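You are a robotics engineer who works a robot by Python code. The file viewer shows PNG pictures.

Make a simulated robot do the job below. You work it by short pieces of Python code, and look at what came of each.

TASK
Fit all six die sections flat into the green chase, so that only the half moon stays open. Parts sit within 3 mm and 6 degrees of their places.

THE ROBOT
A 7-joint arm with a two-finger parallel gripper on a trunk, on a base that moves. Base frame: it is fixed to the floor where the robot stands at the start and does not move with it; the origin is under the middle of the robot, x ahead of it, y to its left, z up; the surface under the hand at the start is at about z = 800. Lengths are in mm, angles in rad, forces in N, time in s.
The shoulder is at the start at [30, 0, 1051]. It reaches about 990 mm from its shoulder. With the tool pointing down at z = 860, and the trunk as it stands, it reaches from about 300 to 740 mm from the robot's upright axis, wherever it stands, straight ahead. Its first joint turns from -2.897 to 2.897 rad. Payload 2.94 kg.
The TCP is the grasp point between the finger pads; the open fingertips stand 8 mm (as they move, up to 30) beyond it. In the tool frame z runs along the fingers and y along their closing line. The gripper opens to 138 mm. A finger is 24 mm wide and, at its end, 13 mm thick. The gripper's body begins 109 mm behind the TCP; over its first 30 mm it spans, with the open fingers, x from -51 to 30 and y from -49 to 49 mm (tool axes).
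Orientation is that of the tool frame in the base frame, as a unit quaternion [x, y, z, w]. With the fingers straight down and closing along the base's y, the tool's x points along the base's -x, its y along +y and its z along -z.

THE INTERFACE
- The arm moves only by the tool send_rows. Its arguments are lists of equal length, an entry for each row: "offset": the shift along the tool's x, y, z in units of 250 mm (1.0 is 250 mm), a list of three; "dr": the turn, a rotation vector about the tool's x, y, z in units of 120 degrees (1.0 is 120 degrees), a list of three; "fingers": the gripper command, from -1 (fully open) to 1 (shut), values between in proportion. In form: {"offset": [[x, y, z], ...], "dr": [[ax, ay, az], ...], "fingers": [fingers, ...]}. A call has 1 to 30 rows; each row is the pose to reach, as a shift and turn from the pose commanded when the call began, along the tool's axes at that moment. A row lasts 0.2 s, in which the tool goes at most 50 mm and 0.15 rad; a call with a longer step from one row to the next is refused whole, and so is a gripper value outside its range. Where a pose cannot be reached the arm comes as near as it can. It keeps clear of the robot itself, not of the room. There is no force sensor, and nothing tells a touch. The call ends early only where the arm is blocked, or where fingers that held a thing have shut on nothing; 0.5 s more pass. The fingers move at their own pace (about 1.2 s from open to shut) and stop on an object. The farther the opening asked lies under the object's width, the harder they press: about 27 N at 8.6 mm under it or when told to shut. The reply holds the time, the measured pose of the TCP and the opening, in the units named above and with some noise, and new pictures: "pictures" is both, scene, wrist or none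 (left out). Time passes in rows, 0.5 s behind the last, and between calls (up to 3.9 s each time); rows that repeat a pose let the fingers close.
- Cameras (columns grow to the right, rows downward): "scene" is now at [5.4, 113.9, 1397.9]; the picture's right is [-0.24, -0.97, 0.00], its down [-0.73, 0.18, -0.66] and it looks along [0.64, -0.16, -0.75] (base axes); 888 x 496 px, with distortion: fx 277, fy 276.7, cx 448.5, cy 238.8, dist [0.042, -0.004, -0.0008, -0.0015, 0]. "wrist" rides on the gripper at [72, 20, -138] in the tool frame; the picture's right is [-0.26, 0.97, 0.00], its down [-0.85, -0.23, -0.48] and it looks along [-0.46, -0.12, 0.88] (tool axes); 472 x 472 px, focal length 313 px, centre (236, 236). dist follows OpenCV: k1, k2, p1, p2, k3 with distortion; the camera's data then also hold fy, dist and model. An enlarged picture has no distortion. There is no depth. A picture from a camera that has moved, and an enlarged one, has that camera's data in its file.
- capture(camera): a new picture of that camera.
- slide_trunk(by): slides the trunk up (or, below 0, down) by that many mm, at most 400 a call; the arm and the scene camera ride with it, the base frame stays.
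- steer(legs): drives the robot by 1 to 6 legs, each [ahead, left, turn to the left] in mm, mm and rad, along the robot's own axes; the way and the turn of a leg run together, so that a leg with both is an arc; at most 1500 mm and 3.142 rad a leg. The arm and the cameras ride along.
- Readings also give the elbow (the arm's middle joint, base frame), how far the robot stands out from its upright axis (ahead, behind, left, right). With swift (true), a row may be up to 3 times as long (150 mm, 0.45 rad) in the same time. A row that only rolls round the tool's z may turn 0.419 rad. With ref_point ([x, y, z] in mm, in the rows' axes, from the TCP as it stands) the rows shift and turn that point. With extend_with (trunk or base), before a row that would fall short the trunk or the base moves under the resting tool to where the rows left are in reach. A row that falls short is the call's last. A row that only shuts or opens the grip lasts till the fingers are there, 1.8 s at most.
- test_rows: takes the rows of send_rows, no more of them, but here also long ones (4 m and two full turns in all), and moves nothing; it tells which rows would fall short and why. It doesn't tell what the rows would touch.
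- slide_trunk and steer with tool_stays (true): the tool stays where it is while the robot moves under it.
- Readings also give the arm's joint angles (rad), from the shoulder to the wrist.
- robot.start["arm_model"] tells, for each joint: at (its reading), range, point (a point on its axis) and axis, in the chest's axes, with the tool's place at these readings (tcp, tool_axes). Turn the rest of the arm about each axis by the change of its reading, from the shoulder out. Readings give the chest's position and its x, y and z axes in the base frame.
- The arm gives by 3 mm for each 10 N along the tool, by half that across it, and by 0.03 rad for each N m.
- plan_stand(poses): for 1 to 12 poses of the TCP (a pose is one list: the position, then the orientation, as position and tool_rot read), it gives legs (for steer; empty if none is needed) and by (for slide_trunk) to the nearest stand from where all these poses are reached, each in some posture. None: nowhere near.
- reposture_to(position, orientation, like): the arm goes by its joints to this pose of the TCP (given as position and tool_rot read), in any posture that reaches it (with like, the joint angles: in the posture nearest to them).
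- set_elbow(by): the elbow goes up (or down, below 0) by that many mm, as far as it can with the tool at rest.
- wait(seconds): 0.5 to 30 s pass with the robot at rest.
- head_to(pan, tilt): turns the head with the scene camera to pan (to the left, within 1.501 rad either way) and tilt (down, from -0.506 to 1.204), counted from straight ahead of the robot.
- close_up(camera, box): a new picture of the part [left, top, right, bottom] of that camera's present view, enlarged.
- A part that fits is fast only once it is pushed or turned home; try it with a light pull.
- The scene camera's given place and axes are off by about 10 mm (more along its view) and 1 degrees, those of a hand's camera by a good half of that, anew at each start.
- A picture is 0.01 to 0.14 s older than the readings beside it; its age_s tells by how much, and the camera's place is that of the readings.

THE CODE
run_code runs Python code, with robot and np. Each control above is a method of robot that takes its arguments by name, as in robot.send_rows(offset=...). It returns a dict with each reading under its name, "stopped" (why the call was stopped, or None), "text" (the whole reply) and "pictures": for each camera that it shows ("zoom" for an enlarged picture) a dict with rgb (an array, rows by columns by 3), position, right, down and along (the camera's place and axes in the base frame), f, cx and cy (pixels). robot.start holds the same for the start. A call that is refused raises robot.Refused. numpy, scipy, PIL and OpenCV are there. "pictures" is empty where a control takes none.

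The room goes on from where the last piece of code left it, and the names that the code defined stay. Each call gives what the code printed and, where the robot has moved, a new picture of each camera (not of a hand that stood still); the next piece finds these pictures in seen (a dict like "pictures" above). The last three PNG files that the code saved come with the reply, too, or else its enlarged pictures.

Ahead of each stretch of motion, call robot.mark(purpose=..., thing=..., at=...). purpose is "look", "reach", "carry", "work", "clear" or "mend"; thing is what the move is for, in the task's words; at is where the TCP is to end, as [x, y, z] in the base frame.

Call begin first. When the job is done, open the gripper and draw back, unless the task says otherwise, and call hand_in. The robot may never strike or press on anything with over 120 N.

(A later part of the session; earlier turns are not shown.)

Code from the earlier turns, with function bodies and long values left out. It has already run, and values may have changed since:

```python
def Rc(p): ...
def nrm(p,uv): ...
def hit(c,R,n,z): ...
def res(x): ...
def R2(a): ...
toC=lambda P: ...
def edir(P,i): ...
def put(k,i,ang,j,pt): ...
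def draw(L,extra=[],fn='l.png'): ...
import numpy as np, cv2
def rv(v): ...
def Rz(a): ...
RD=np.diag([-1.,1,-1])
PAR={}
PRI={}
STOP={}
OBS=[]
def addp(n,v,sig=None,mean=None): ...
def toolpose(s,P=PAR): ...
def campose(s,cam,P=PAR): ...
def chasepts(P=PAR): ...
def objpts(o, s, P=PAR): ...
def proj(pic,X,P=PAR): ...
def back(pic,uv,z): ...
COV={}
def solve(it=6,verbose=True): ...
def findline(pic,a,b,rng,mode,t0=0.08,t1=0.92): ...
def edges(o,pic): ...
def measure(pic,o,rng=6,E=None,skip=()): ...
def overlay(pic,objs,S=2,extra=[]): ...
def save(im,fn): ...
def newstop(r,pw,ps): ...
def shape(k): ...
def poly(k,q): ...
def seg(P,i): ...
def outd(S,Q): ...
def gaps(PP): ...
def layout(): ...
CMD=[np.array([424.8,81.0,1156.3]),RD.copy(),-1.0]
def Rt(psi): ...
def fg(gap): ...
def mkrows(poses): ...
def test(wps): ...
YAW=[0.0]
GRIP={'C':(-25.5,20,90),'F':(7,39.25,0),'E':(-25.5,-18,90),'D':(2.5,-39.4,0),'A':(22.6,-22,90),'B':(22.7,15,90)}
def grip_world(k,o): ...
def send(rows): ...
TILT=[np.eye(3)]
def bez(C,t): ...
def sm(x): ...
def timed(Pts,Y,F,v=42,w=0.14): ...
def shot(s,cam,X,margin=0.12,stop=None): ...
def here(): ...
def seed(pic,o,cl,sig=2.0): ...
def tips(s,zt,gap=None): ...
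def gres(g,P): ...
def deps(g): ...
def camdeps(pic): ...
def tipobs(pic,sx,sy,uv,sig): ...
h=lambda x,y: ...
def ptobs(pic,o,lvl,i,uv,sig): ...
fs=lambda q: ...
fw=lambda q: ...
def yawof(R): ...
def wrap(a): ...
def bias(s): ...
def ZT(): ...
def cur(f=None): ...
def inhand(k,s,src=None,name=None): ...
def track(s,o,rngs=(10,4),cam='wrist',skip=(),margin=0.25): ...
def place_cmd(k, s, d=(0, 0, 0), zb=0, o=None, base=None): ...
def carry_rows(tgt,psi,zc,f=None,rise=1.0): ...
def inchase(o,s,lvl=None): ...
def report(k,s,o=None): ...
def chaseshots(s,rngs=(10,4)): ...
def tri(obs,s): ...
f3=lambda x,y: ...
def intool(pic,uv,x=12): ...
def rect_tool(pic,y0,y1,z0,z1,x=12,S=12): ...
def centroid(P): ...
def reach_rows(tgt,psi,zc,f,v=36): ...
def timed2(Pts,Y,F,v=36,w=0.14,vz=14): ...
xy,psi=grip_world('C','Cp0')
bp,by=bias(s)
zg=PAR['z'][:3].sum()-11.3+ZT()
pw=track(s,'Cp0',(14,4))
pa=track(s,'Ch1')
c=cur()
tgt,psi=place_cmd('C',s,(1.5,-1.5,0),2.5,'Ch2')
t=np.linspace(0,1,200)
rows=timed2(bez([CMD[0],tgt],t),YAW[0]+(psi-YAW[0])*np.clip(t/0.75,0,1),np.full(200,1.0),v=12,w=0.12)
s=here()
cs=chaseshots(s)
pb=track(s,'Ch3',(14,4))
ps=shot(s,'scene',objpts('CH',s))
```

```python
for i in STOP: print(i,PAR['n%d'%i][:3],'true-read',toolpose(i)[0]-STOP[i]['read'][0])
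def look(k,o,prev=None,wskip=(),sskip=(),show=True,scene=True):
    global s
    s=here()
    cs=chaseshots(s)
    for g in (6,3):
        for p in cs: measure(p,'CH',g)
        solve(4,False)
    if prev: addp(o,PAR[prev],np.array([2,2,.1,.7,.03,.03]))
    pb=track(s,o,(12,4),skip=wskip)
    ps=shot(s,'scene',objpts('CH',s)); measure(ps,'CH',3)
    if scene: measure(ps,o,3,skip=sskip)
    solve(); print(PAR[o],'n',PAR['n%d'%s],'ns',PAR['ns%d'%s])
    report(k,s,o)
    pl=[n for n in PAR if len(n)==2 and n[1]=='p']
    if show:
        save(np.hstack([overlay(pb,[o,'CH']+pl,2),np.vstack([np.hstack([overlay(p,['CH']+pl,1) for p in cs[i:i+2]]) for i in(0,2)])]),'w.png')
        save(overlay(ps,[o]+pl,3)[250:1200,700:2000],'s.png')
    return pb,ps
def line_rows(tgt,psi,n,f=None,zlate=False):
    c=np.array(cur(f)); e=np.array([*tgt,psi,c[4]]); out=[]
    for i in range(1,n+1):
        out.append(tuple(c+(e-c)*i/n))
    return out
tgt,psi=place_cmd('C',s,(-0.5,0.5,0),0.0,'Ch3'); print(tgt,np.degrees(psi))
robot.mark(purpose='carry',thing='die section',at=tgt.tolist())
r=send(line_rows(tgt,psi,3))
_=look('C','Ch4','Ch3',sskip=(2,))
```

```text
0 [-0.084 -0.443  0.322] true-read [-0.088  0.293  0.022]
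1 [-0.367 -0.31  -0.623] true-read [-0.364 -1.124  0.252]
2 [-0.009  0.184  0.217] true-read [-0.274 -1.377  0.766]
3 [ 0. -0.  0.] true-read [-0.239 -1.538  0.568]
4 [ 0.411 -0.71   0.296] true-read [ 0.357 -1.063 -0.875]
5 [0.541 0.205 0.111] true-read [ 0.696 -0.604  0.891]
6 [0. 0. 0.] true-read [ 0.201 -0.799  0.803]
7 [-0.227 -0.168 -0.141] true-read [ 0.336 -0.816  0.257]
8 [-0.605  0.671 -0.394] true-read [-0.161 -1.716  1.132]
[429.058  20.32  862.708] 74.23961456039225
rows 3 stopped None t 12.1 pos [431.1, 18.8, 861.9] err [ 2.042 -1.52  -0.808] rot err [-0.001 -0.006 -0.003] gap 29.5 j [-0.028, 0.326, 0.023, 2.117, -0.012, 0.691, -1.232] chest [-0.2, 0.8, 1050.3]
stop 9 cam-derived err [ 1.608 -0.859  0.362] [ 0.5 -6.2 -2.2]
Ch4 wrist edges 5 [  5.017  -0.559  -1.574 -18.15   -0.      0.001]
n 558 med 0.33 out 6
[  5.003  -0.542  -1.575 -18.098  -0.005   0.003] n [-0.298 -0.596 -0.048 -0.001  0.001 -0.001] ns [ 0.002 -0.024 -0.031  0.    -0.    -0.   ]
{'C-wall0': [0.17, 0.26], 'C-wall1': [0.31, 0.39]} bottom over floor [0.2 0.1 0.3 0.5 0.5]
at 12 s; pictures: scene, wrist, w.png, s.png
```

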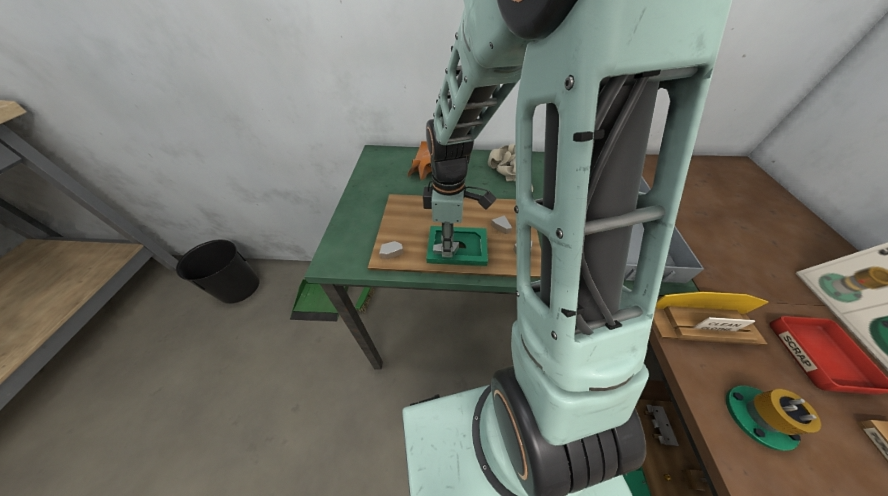

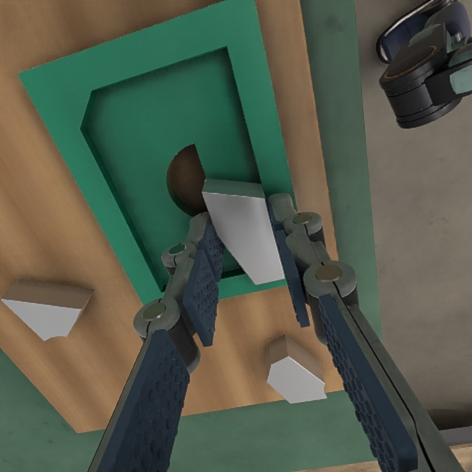

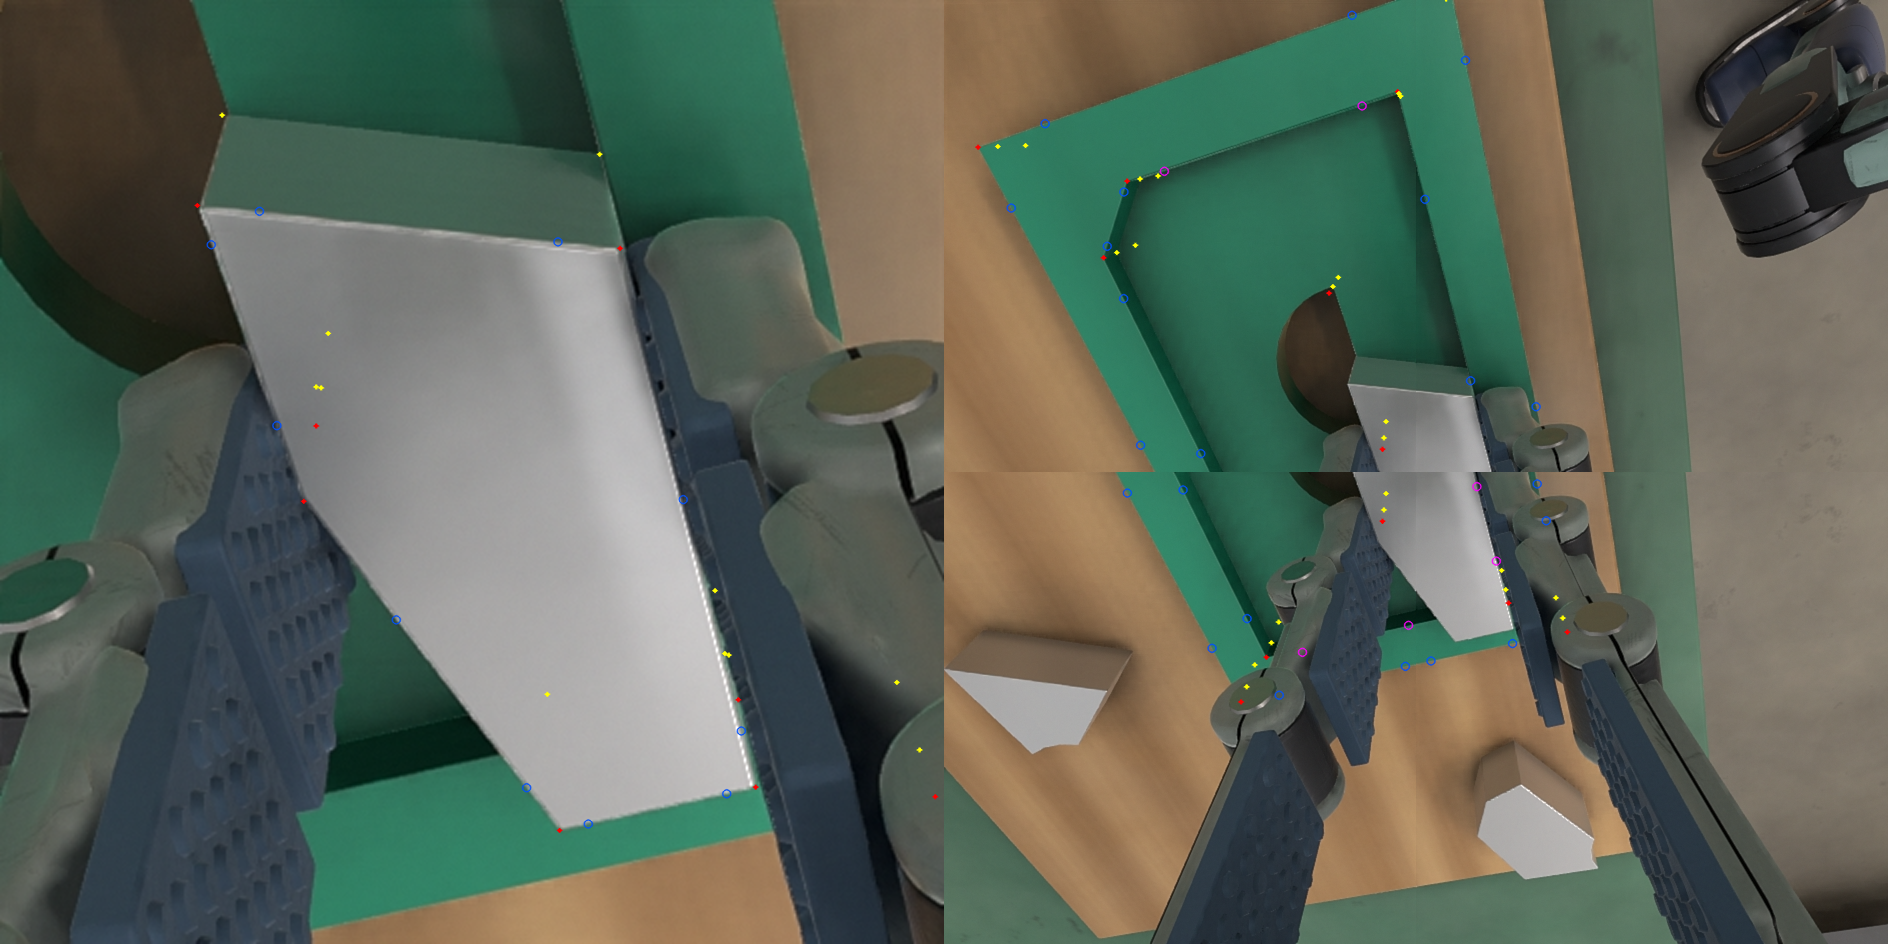

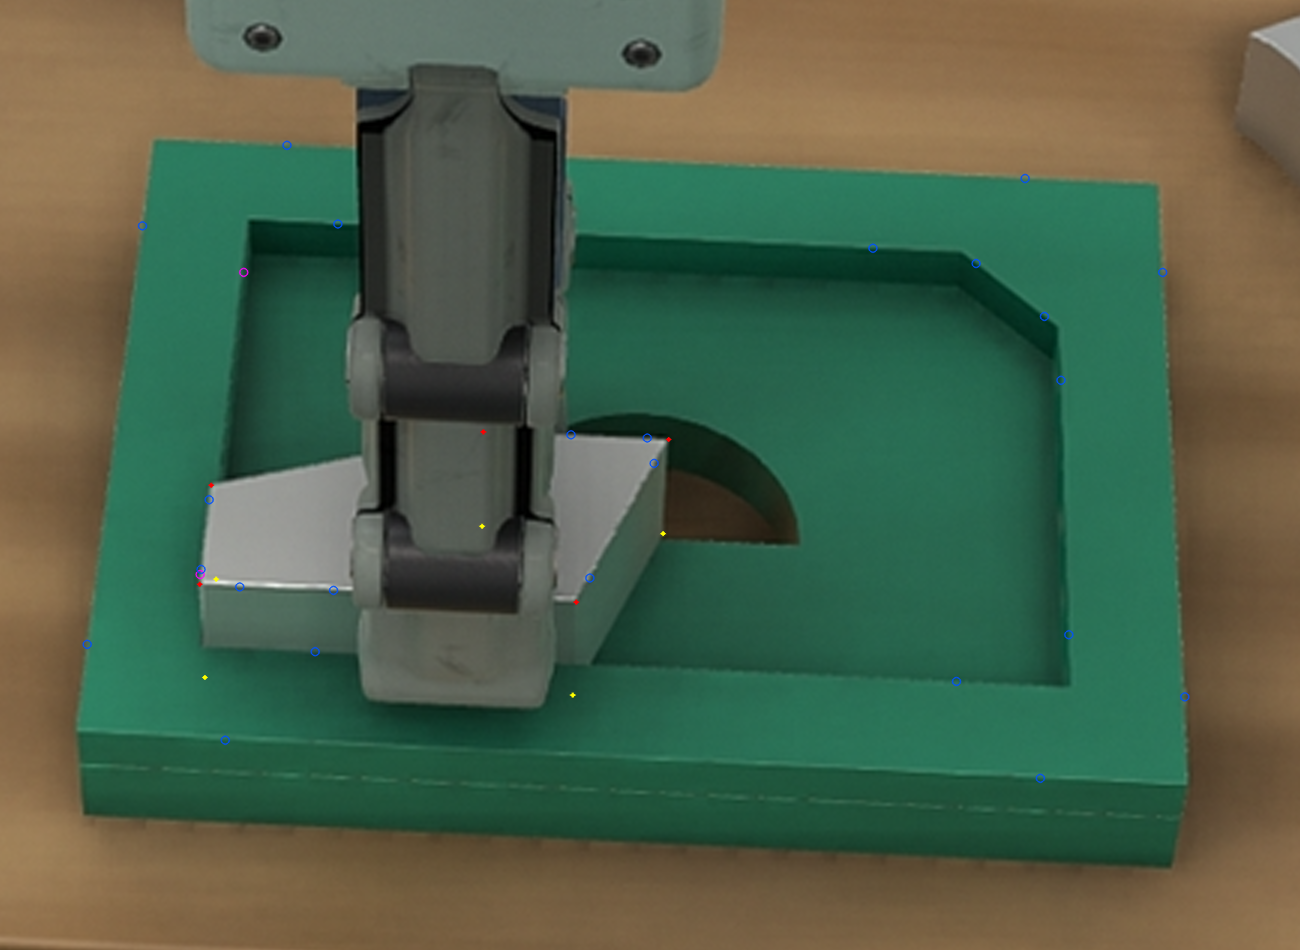

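```python
def placed(k,o,s):
    X=objpts(o,s); W=(0.3*X[0]+0.7*X[1])[:,:2]; V=PAR['v'+k].reshape(-1,2); a=V-V.mean(0); b=W-W.mean(0)
    th=np.arctan2((a[:,0]*b[:,1]-a[:,1]*b[:,0]).sum(),(a*b).sum())
    addp(k+'p',np.r_[W.mean(0)-R2(th)@V.mean(0),th],np.array([2,2,.05]))
NS=np.array([.6]*3+[.002]*3)
_newstop=newstop
def newstop(r,pw,ps):
    s=_newstop(r,pw,ps); PRI['n%d'%s]=(np.zeros(6),NS); return s
for i in STOP: PRI['n%d'%i]=(np.zeros(6),NS)
for o in ('Bb','Ab'):
    p=shot(s,'wrist',objpts(o,s),0.3); measure(p,o,10); solve(4,False); measure(p,o,4)
solve(); LAY=layout()
for n in ['mw','ms','z','cd','CH','zt1']: print(n,PAR[n],COV[n])
placed('C','Ch4',s)
def mid(k,ax,i,j): P=poly(k,LAY[k]); return (P[i,ax].mean()+P[j,ax].mean())/2
GRIP['E']=(mid('E',0,[0,1],[2,3]),-17,90)
xy,psi=grip_world('E','Eb'); BP=np.array([0.3,-1.3,-0.3])
zg=PAR['z'][:2].sum()-11+ZT(); tgt=np.r_[xy,zg]-BP; print(tgt,np.degrees(psi))
robot.mark(purpose='clear',thing='die section',at=CMD[0].tolist())
r=send([cur(fg(44))])
TILT[0]=rv([-0.0005,0.003,0])
rows=reach_rows(tgt,psi,892,fg(44)); 
robot.mark(purpose='reach',thing='die section',at=tgt.tolist())
r=send(rows); s=here()
pw=track(s,'Eb',(20,4))
def gripcheck(k,o,s):
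    xy,psi=grip_world(k,o); p,R=toolpose(s); tip=p+R[:,2]*(ZT()-2); d=(R@RD)[:2,:2].T@(xy-tip[:2])
    print('need (along pad, closing)',d,'yaw deg',np.degrees(wrap(psi-yawof(R))).round(2),'depth',(objpts(o,s)[0,0,2]-(p[2]-ZT())).round(2),'axis',R[:,2])
    return xy-tip[:2],wrap(psi-yawof(R)),objpts(o,s)[0,0,2]-(p[2]-ZT())
gripcheck('E','Eb',s)
ps=shot(s,'scene',objpts('CH',s)); measure(ps,'CH',3); measure(ps,'Cp',3); solve(); report('C',s,'Cp')
save(overlay(pw,['Eb'],2,tips(s,ZT())),'w.png'); save(overlay(ps,['Cp'],3)[250:1200,700:2000],'s.png')
```

```text
n 574 med 0.32 out 6
gaps [0.543 0.763] 0.10727321020396163
mw [ 3.251 -2.377  8.644  0.004  0.003  0.01 ] [0.299 0.282 0.507 0.001 0.001 0.002]
ms [  2.3     6.19  -17.749  -0.008   0.011   0.015] [0.87  1.034 1.008 0.001 0.001 0.002]
z [811.419  21.289  11.956   7.598] [0.537 0.139 0.162 0.154]
cd [ 40.12   60.13   14.019  15.678 -10.949  22.931] [0.067 0.098 0.068 0.035 0.115 0.104]
CH [448.145 -11.773  -0.279] [0.283 0.279 0.002]
zt1 [28.471] [0.654]
[ 506.654 -225.996  850.779] -14.598972729501298
rows 1 stopped None t 12.9 pos [428.7, 20.2, 860.8] err [-0.358 -0.12  -1.908] rot err [ 0.     0.003 -0.002] gap 44.1 j [-0.024, 0.332, 0.026, 2.115, -0.009, 0.696, -1.237] chest [-0.4, 0.8, 1050.2]
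rows 17 stopped None t 16.7 pos [506.5, -224.5, 848.6] err [-0.154  1.496 -2.179] rot err [0.003 0.001 0.004] gap 44.1 j [0.209, 0.653, -0.321, 1.646, 0.251, 0.888, -0.379] chest [-0.4, 0.8, 1050.2]
stop 10 cam-derived err [ 0.343  1.922 -0.354] [4.5 0.5 3.7]
Eb wrist edges 4 [ 508.477 -227.312   -1.828]
need (along pad, closing) [ 1.13  -2.321] yaw deg -0.02 depth 11.66 axis [-0.004  0.004 -1.   ]
n 610 med 0.32 out 7
{'C-wall0': [0.31, 0.2], 'C-wall1': [0.26, 0.28]} bottom over floor [0. 0. 0. 0. 0.]
at 17 s; pictures: scene, wrist, w.png, s.png
```

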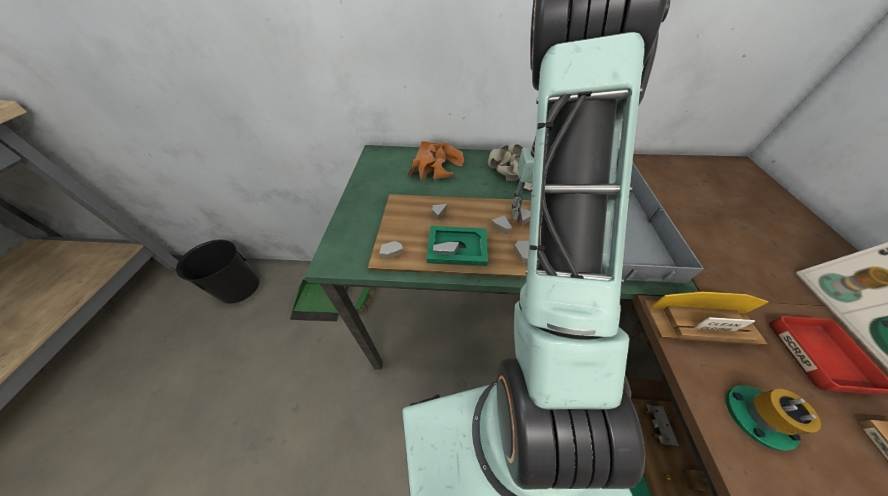

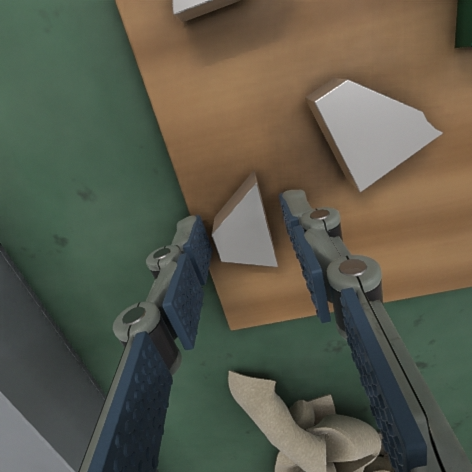

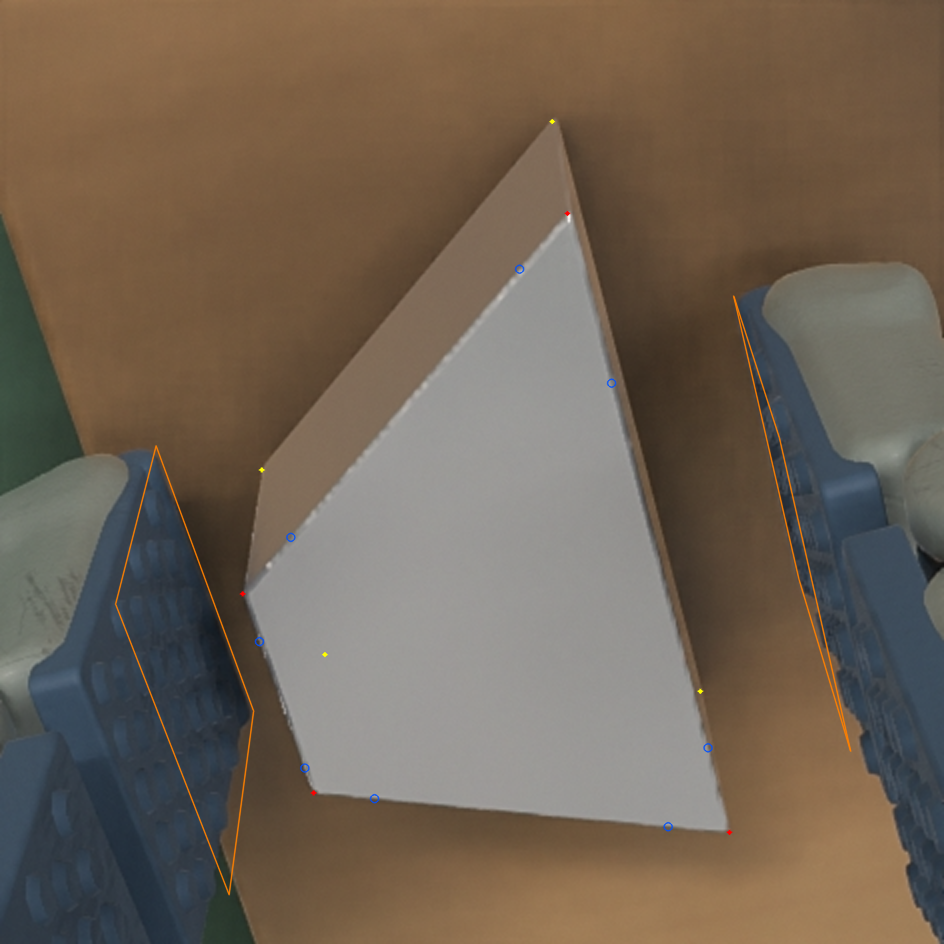

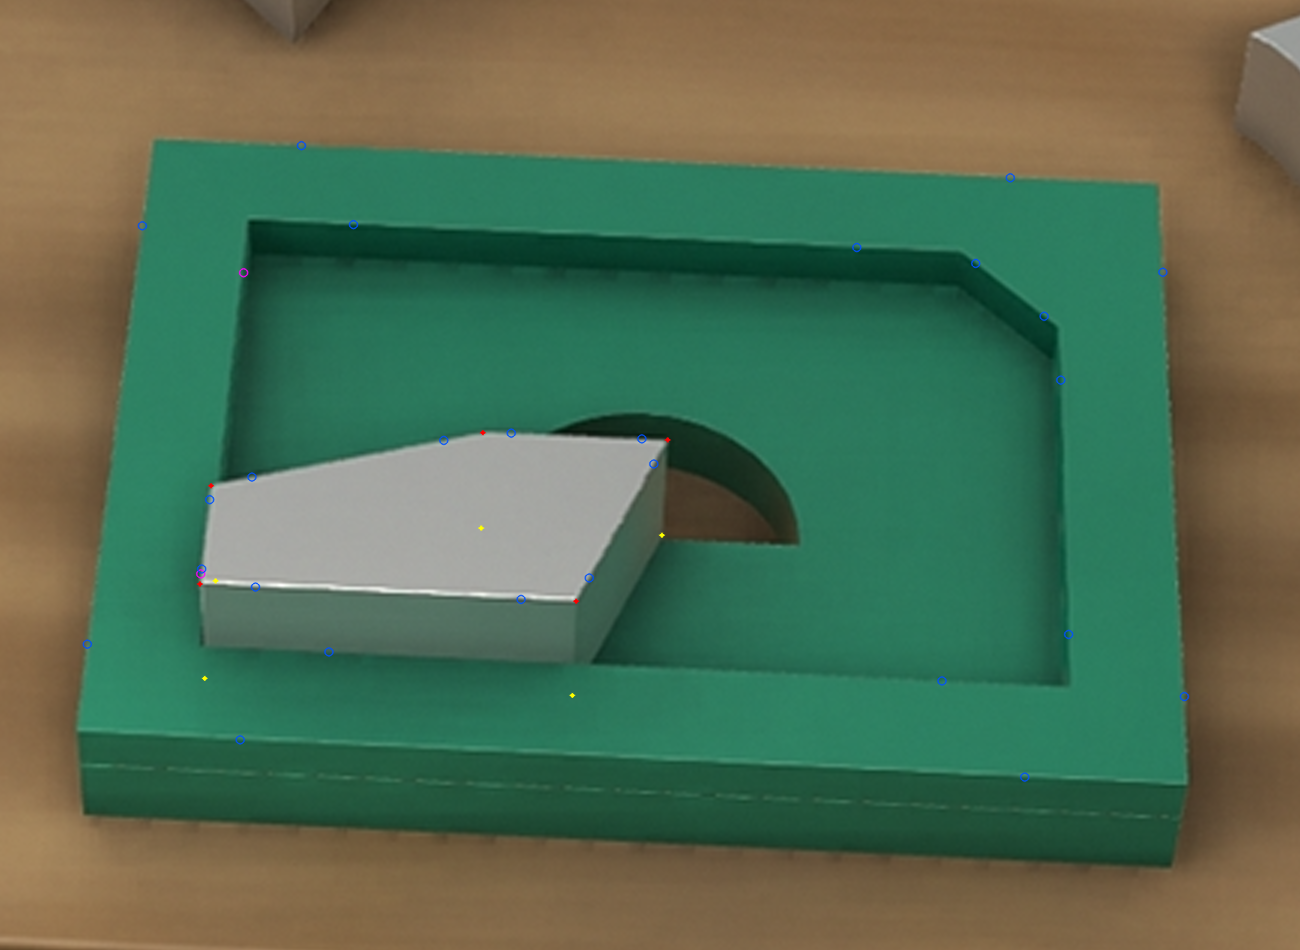

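```python
track(s,'Db',(8,4))
d,dy,dep=gripcheck('E','Eb',s)
ey=np.array([-np.sin(YAW[0]),np.cos(YAW[0])]); d=ey*(d@ey)
TILT[0]=np.eye(3)
c=np.array(cur()); c[:2]+=d; c[2]+=0.3
robot.mark(purpose='reach',thing='die section',at=c[:3].tolist())
r=send([tuple(c),(*c[:4],1.0)]); s=here()
track(s,'Db',(12,4))
inhand('E',s,'Eb','Eh1'); print(PAR['Eh1'])
pa=track(s,'Eh1',(16,4))
save(overlay(pa,['Eh1'],2),'w.png')
```

```text
Db wrist edges 4 [ 489.013 -147.112   -6.219]
need (along pad, closing) [ 0.759 -2.179] yaw deg -0.07 depth 12.36 axis [-0.003  0.001 -1.   ]
rows 2 stopped None t 17.6 pos [506.6, -228.5, 851.2] err [ 0.494 -0.399  0.121] rot err [0.004 0.001 0.004] gap 29.6 j [0.215, 0.651, -0.321, 1.644, 0.251, 0.888, -0.386] chest [-0.4, 0.8, 1050.2]
stop 11 cam-derived err [-0.227  0.358 -0.689] [ 3.6 -0.3  5.1]
Db wrist edges 4 [ 488.877 -147.134   -6.221]
[  1.618   0.678  -1.578 -17.482  -0.004  -0.   ]
Eh1 wrist edges 4 [  2.173   0.017  -1.583 -18.667  -0.027  -0.023]
at 18 s; pictures: scene, wrist, w.png
```

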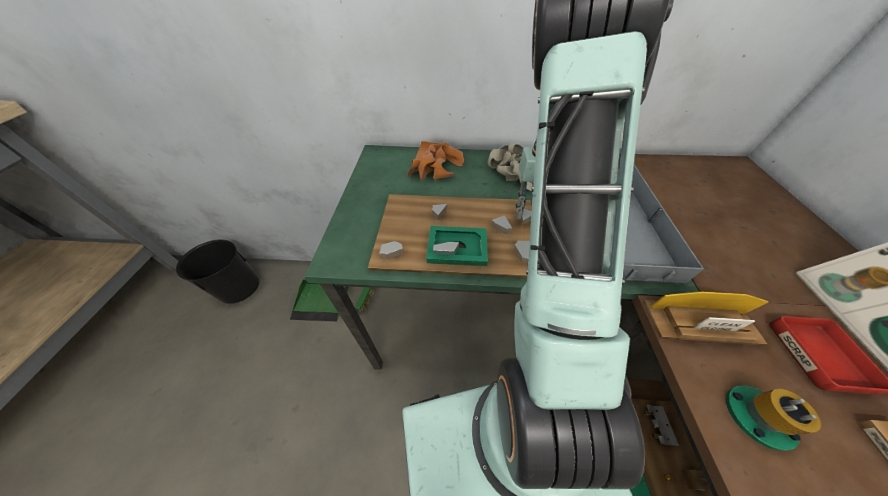

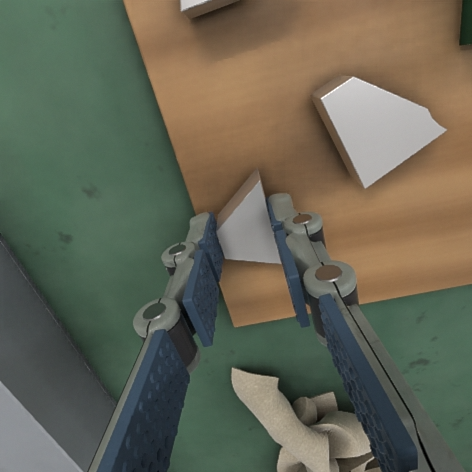

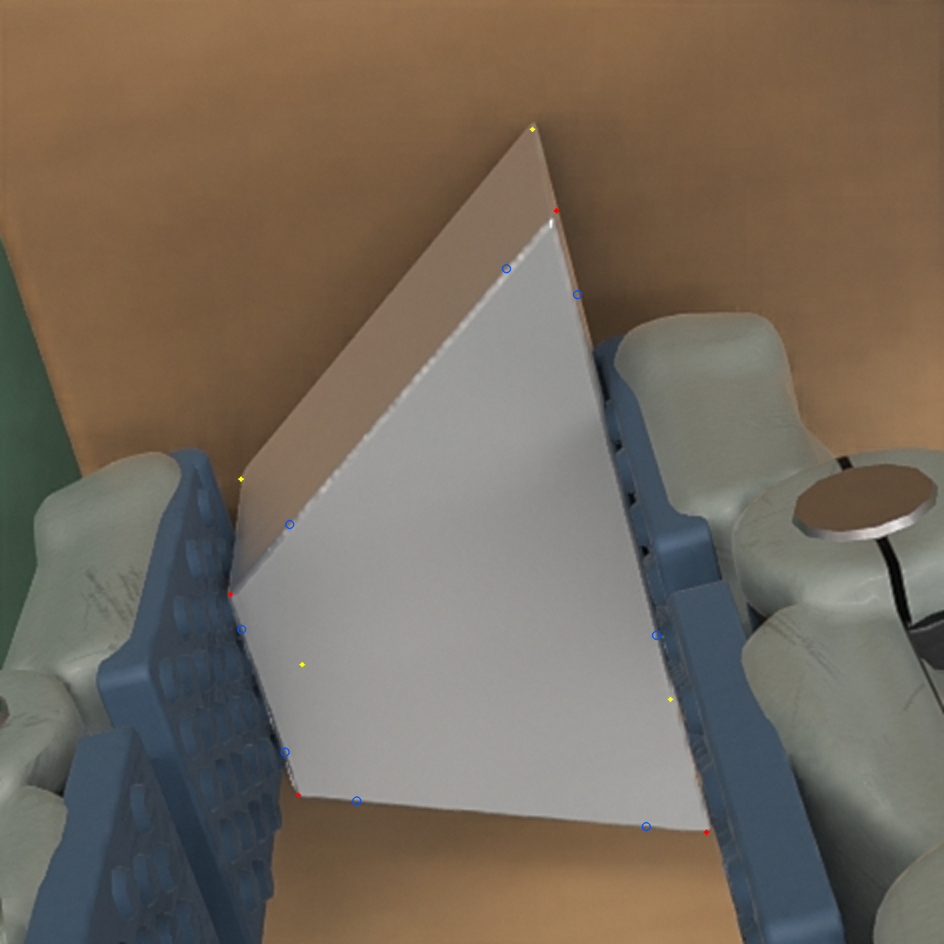

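```python
def reweight(g):
    c,R=campose(g['stop'],g['cam']); X=objpts(g['obj'],g['stop']); dist=((X[0].mean(0)-c)@R)[2]; f=g['pic']['f']
    g['w']=np.full(len(g['w']),f/np.hypot(0.4,(0.07 if g['obj']=='CH' else 0.12)*f/dist))
for g in OBS:
    if 'fn' not in g: reweight(g)
_measure=measure
def measure(pic,o,rng=6,E=None,skip=()):
    n=_measure(pic,o,rng,E,skip)
    if n: reweight(OBS[-1])
    return n
_edges=edges
def edges(o,pic):
    E=_edges(o,pic)
    if o!='CH' and pic['cam']=='wrist' and o[1]!='p':
        X=objpts(o,pic['stop']); c,_=campose(pic['stop'],'wrist')
        for e in list(E):
            if outd(X[1][[e[1],e[3]],:2],c[None,:2])[0]>30: E.append((1,e[1],1,e[3],'g',.5))
    return E
inhand('E',s,'Eb','Eh1'); PRI['Eh1']=(PRI['Eh1'][0],np.array([3,3,.2,.3,.003,.003]))
measure(pa,'Eh1',8,skip=(0,)); measure(pw,'Eb',5); solve(); 
inhand('E',s,'Eb','Eh1'); PRI['Eh1']=(PRI['Eh1'][0],np.array([3,3,.2,.3,.003,.003])); solve(); measure(pa,'Eh1',4,skip=(0,)); solve()
for n in ['mw','ms','z','cd','CH','zt1','n10','n11','Eh1']: print(n,PAR[n],COV[n])
LAY=layout(); report('C',s,'Cp')
save(overlay(pa,['Eh1'],2),'w0.png')
tgt,psi=place_cmd('E',s,(2,-5,0),11,'Eh1'); print(tgt,np.degrees(psi))
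def carry2(tgt,psi,zc,via=None,v=26,w=0.13):
    # lift straight, travel level at zc, then curve down through 'via' to tgt
    p0=CMD[0]; t=np.linspace(0,1,120); a=tgt[:2] if via is None else np.array(via,float)
    d=a-p0[:2]; Ld=np.linalg.norm(d); u=d/Ld; b=min(25,Ld/2.2); z0=p0[2]+0.7*(zc-p0[2])
    A=np.vstack([bez([p0,[*p0[:2],z0]],t),bez([[*p0[:2],z0],[*p0[:2],zc],[*(p0[:2]+u*b),zc]],t),bez([[*(p0[:2]+u*b),zc],[*(a-u*b),zc]],t)])
    B=bez([[*(a-u*b),zc],[*a,zc],[*a,zc-0.5*(zc-tgt[2])],tgt],t)
    Pts=np.vstack([A,B]); fr=np.maximum.accumulate(np.clip((Pts[:,:2]-p0[:2])@u/(Ld-0.3*b),0,1)); fr/=fr[-1]
    return timed2(Pts,YAW[0]+(psi-YAW[0])*fr,np.full(len(Pts),CMD[2]),v,w,vz=12)
rows=carry2(tgt,psi,891); print(np.array(rows)[:,:4].round(2))
robot.mark(purpose='carry',thing='die section',at=tgt.tolist())
r=send(rows)
if not r['stopped']: _=look('E','Eh2','Eh1',wskip=(0,),sskip=(2,))
```

```text
n 636 med 0.28 out 7
n 636 med 0.28 out 7
n 636 med 0.28 out 7
mw [ 3.335 -2.27   9.067  0.005  0.002  0.01 ] [0.269 0.254 0.493 0.001 0.001 0.001]
ms [  2.545   6.41  -18.577  -0.008   0.01    0.014] [0.767 0.907 0.955 0.001 0.001 0.002]
z [811.546  21.315  11.829   7.588] [0.523 0.137 0.177 0.158]
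cd [ 40.082  60.082  14.016  15.663 -10.936  22.912] [0.058 0.085 0.062 0.031 0.115 0.102]
CH [448.223 -11.622  -0.28 ] [0.259 0.243 0.001]
zt1 [28.462] [0.64]
n10 [-0.322 -0.624 -1.057 -0.001 -0.001  0.001] [0.327 0.323 0.298 0.002 0.002 0.001]
n11 [ 0.369  0.119  0.306  0.    -0.     0.   ] [0.341 0.335 0.412 0.002 0.002 0.002]
Eh1 [  1.67    0.272  -1.572 -17.726  -0.005   0.   ] [0.999 0.967 0.041 0.295 0.003 0.003]
gaps [0.513 0.78 ] 0.08052422890039879
{'C-wall0': [0.25, 0.13], 'C-wall1': [0.27, 0.27]} bottom over floor [0. 0. 0. 0. 0.]
[420.124 -27.197 873.798] 73.57069514903823
[[ 506.11 -228.1   856.8    -0.25]
 [ 506.11 -228.1   868.23   -0.25]
 [ 506.1  -228.08  879.67   -0.25]
 [ 502.24 -219.06  889.33   -0.18]
 [ 495.55 -203.44  891.     -0.06]
 [ 488.87 -187.82  891.      0.06]
 [ 482.18 -172.21  891.      0.19]
 [ 475.5  -156.59  891.      0.31]
 [ 468.81 -140.97  891.      0.44]
 [ 462.13 -125.35  891.      0.56]
 [ 455.44 -109.73  891.      0.68]
 [ 448.76  -94.11  891.      0.81]
 [ 442.08  -78.49  891.      0.93]
 [ 435.39  -62.87  891.      1.06]
 [ 428.71  -47.25  890.95    1.18]
 [ 422.07  -31.74  887.13    1.28]
 [ 420.18  -27.33  878.37    1.28]
 [ 420.12  -27.2   873.8     1.28]]
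rows 18 stopped None t 21.5 pos [421.0, -26.5, 870.5] err [ 0.876  0.697 -3.298] rot err [-0.002  0.003  0.   ] gap 29.6 j [0.075, 0.291, 0.009, 2.133, -0.005, 0.717, -1.346] chest [-0.2, 0.8, 1050.1]
stop 12 cam-derived err [ 1.213 -1.375 -2.36 ] [-1.8  1.2 -1.3]
Eh2 wrist edges 4 [  1.766   0.334  -1.574 -17.844  -0.012   0.008]
n 700 med 0.29 out 9
[  1.935   0.205  -1.572 -18.008  -0.006   0.013] n [-0.413  0.72   1.171  0.001  0.     0.001] ns [-0.004 -0.02  -0.03  -0.     0.    -0.   ]
{'E-wall0': [3.44, 3.7], 'CE': [5.01, 5.28]} bottom over floor [10.2  9.5  9.9 10.1]
at 22 s; pictures: scene, wrist, w0.png, w.png, s.png
```

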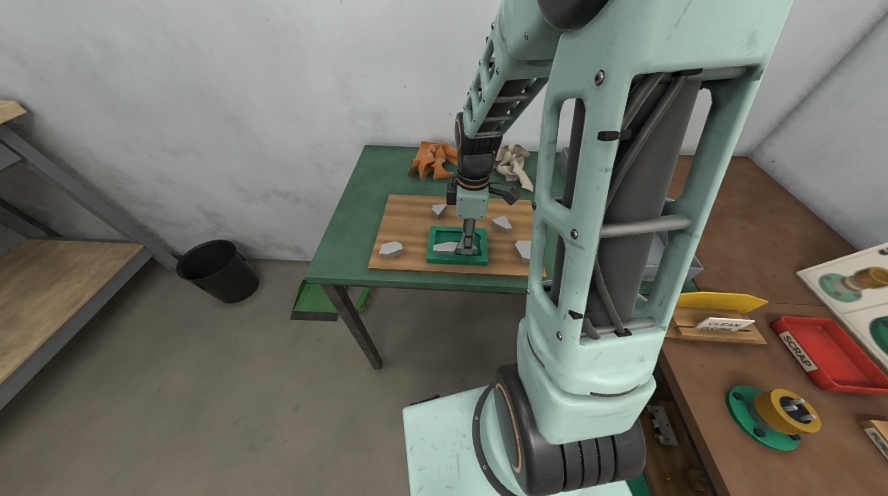

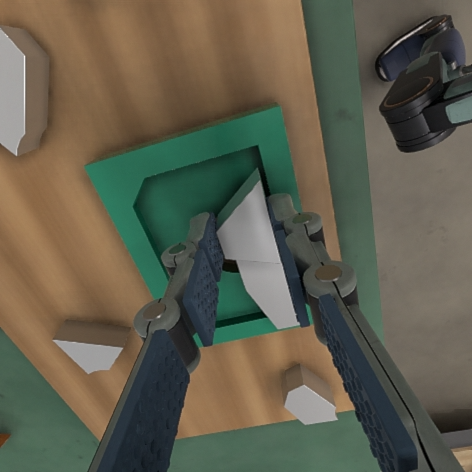

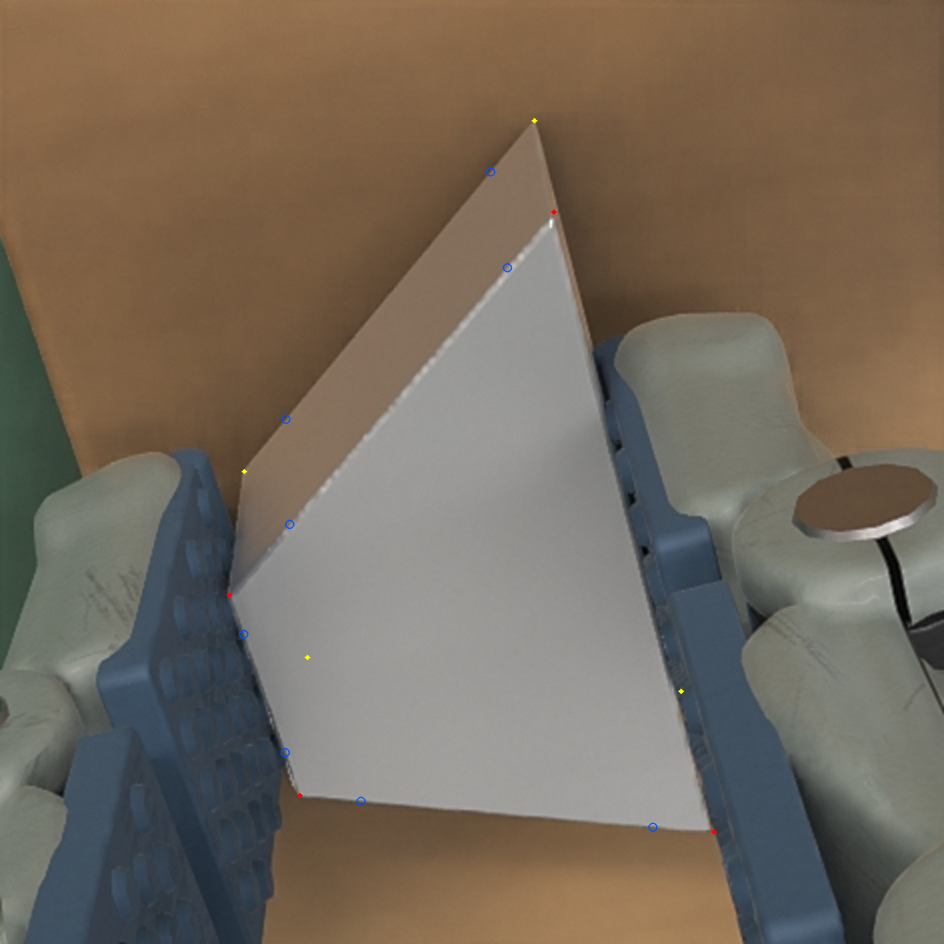

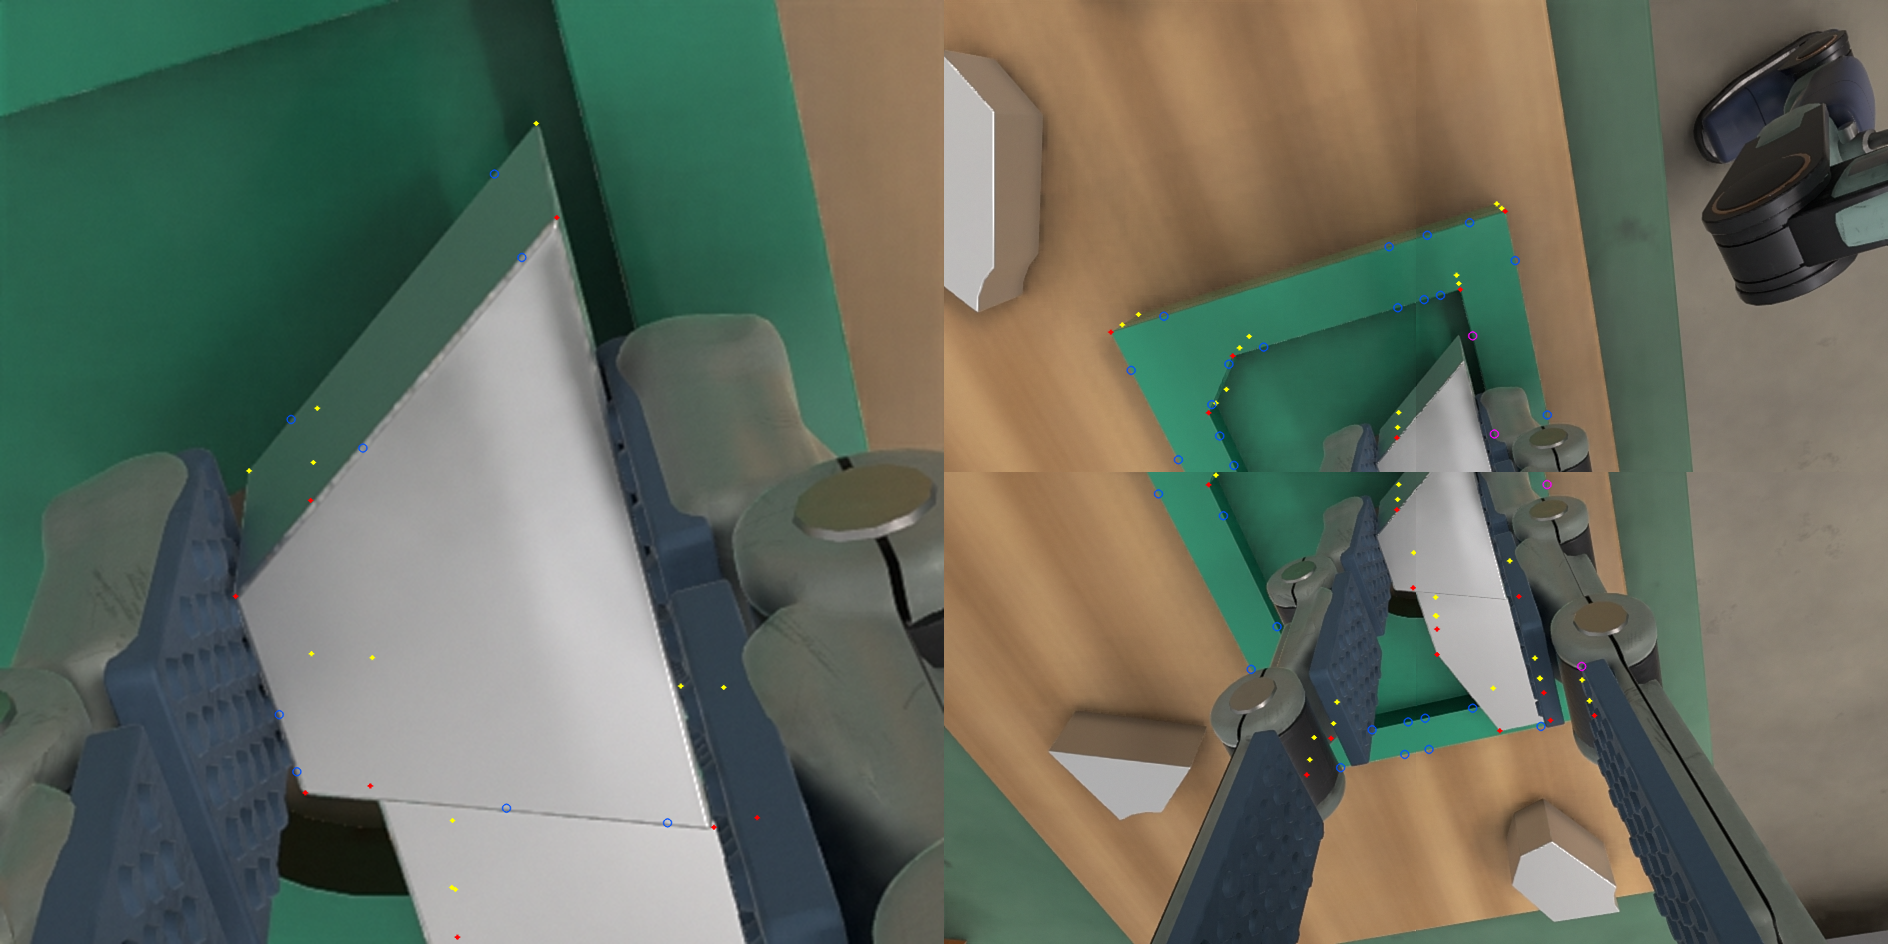

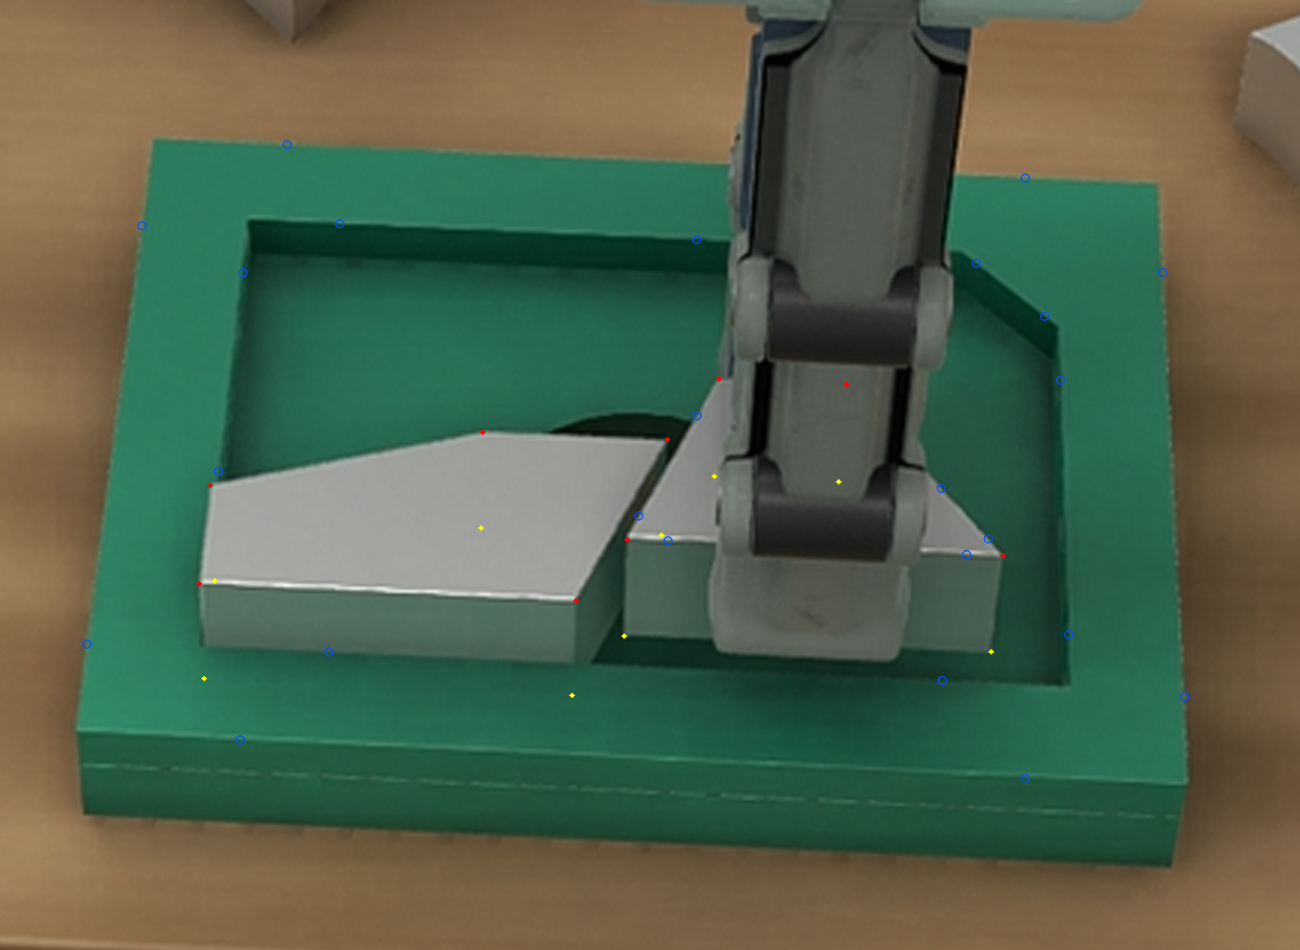

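```python
def seat_rows(tgt,psi,n=5,k=(0.0,0.1,0.45,0.85,1.0),kz=(0.3,0.6,0.8,0.92,1.0)):
    c=np.array(cur()); out=[]
    for a,b in zip(k,kz): out.append((*(c[:2]+(tgt[:2]-c[:2])*a),c[2]+(tgt[2]-c[2])*b,c[3]+(psi-c[3])*min(1,2*b),c[4]))
    return out
tgt,psi=place_cmd('E',s,(-0.45,0.75,0),0.0,'Eh2'); print(tgt,np.degrees(psi))
robot.mark(purpose='carry',thing='die section',at=tgt.tolist())
r=send(seat_rows(tgt,psi))
_=look('E','Eh3','Eh2',wskip=(0,),sskip=(2,))
```

```text
[418.599 -19.923 863.863] 73.88633873018948
rows 5 stopped None t 22.8 pos [419.3, -20.3, 862.4] err [ 0.701 -0.377 -1.463] rot err [0.    0.    0.003] gap 29.6 j [0.063, 0.309, 0.014, 2.147, -0.009, 0.688, -1.333] chest [-0.3, 0.7, 1050.1]
stop 13 cam-derived err [ 0.28  -1.182 -2.959] [-2.3  1.2  1.9]
Eh3 wrist edges 4 [  1.659   0.309  -1.576 -17.734  -0.011  -0.002]
n 762 med 0.29 out 11
[  1.774   0.228  -1.573 -17.84   -0.004   0.004] n [ 0.436  0.45   1.81   0.001 -0.001  0.001] ns [ 0.012 -0.002 -0.016  0.    -0.     0.   ]
{'E-wall0': [0.12, 0.0], 'CE': [0.45, 0.52]} bottom over floor [0.5 0.2 0.4 0.5]
at 23 s; pictures: scene, wrist, w.png, s.png
```

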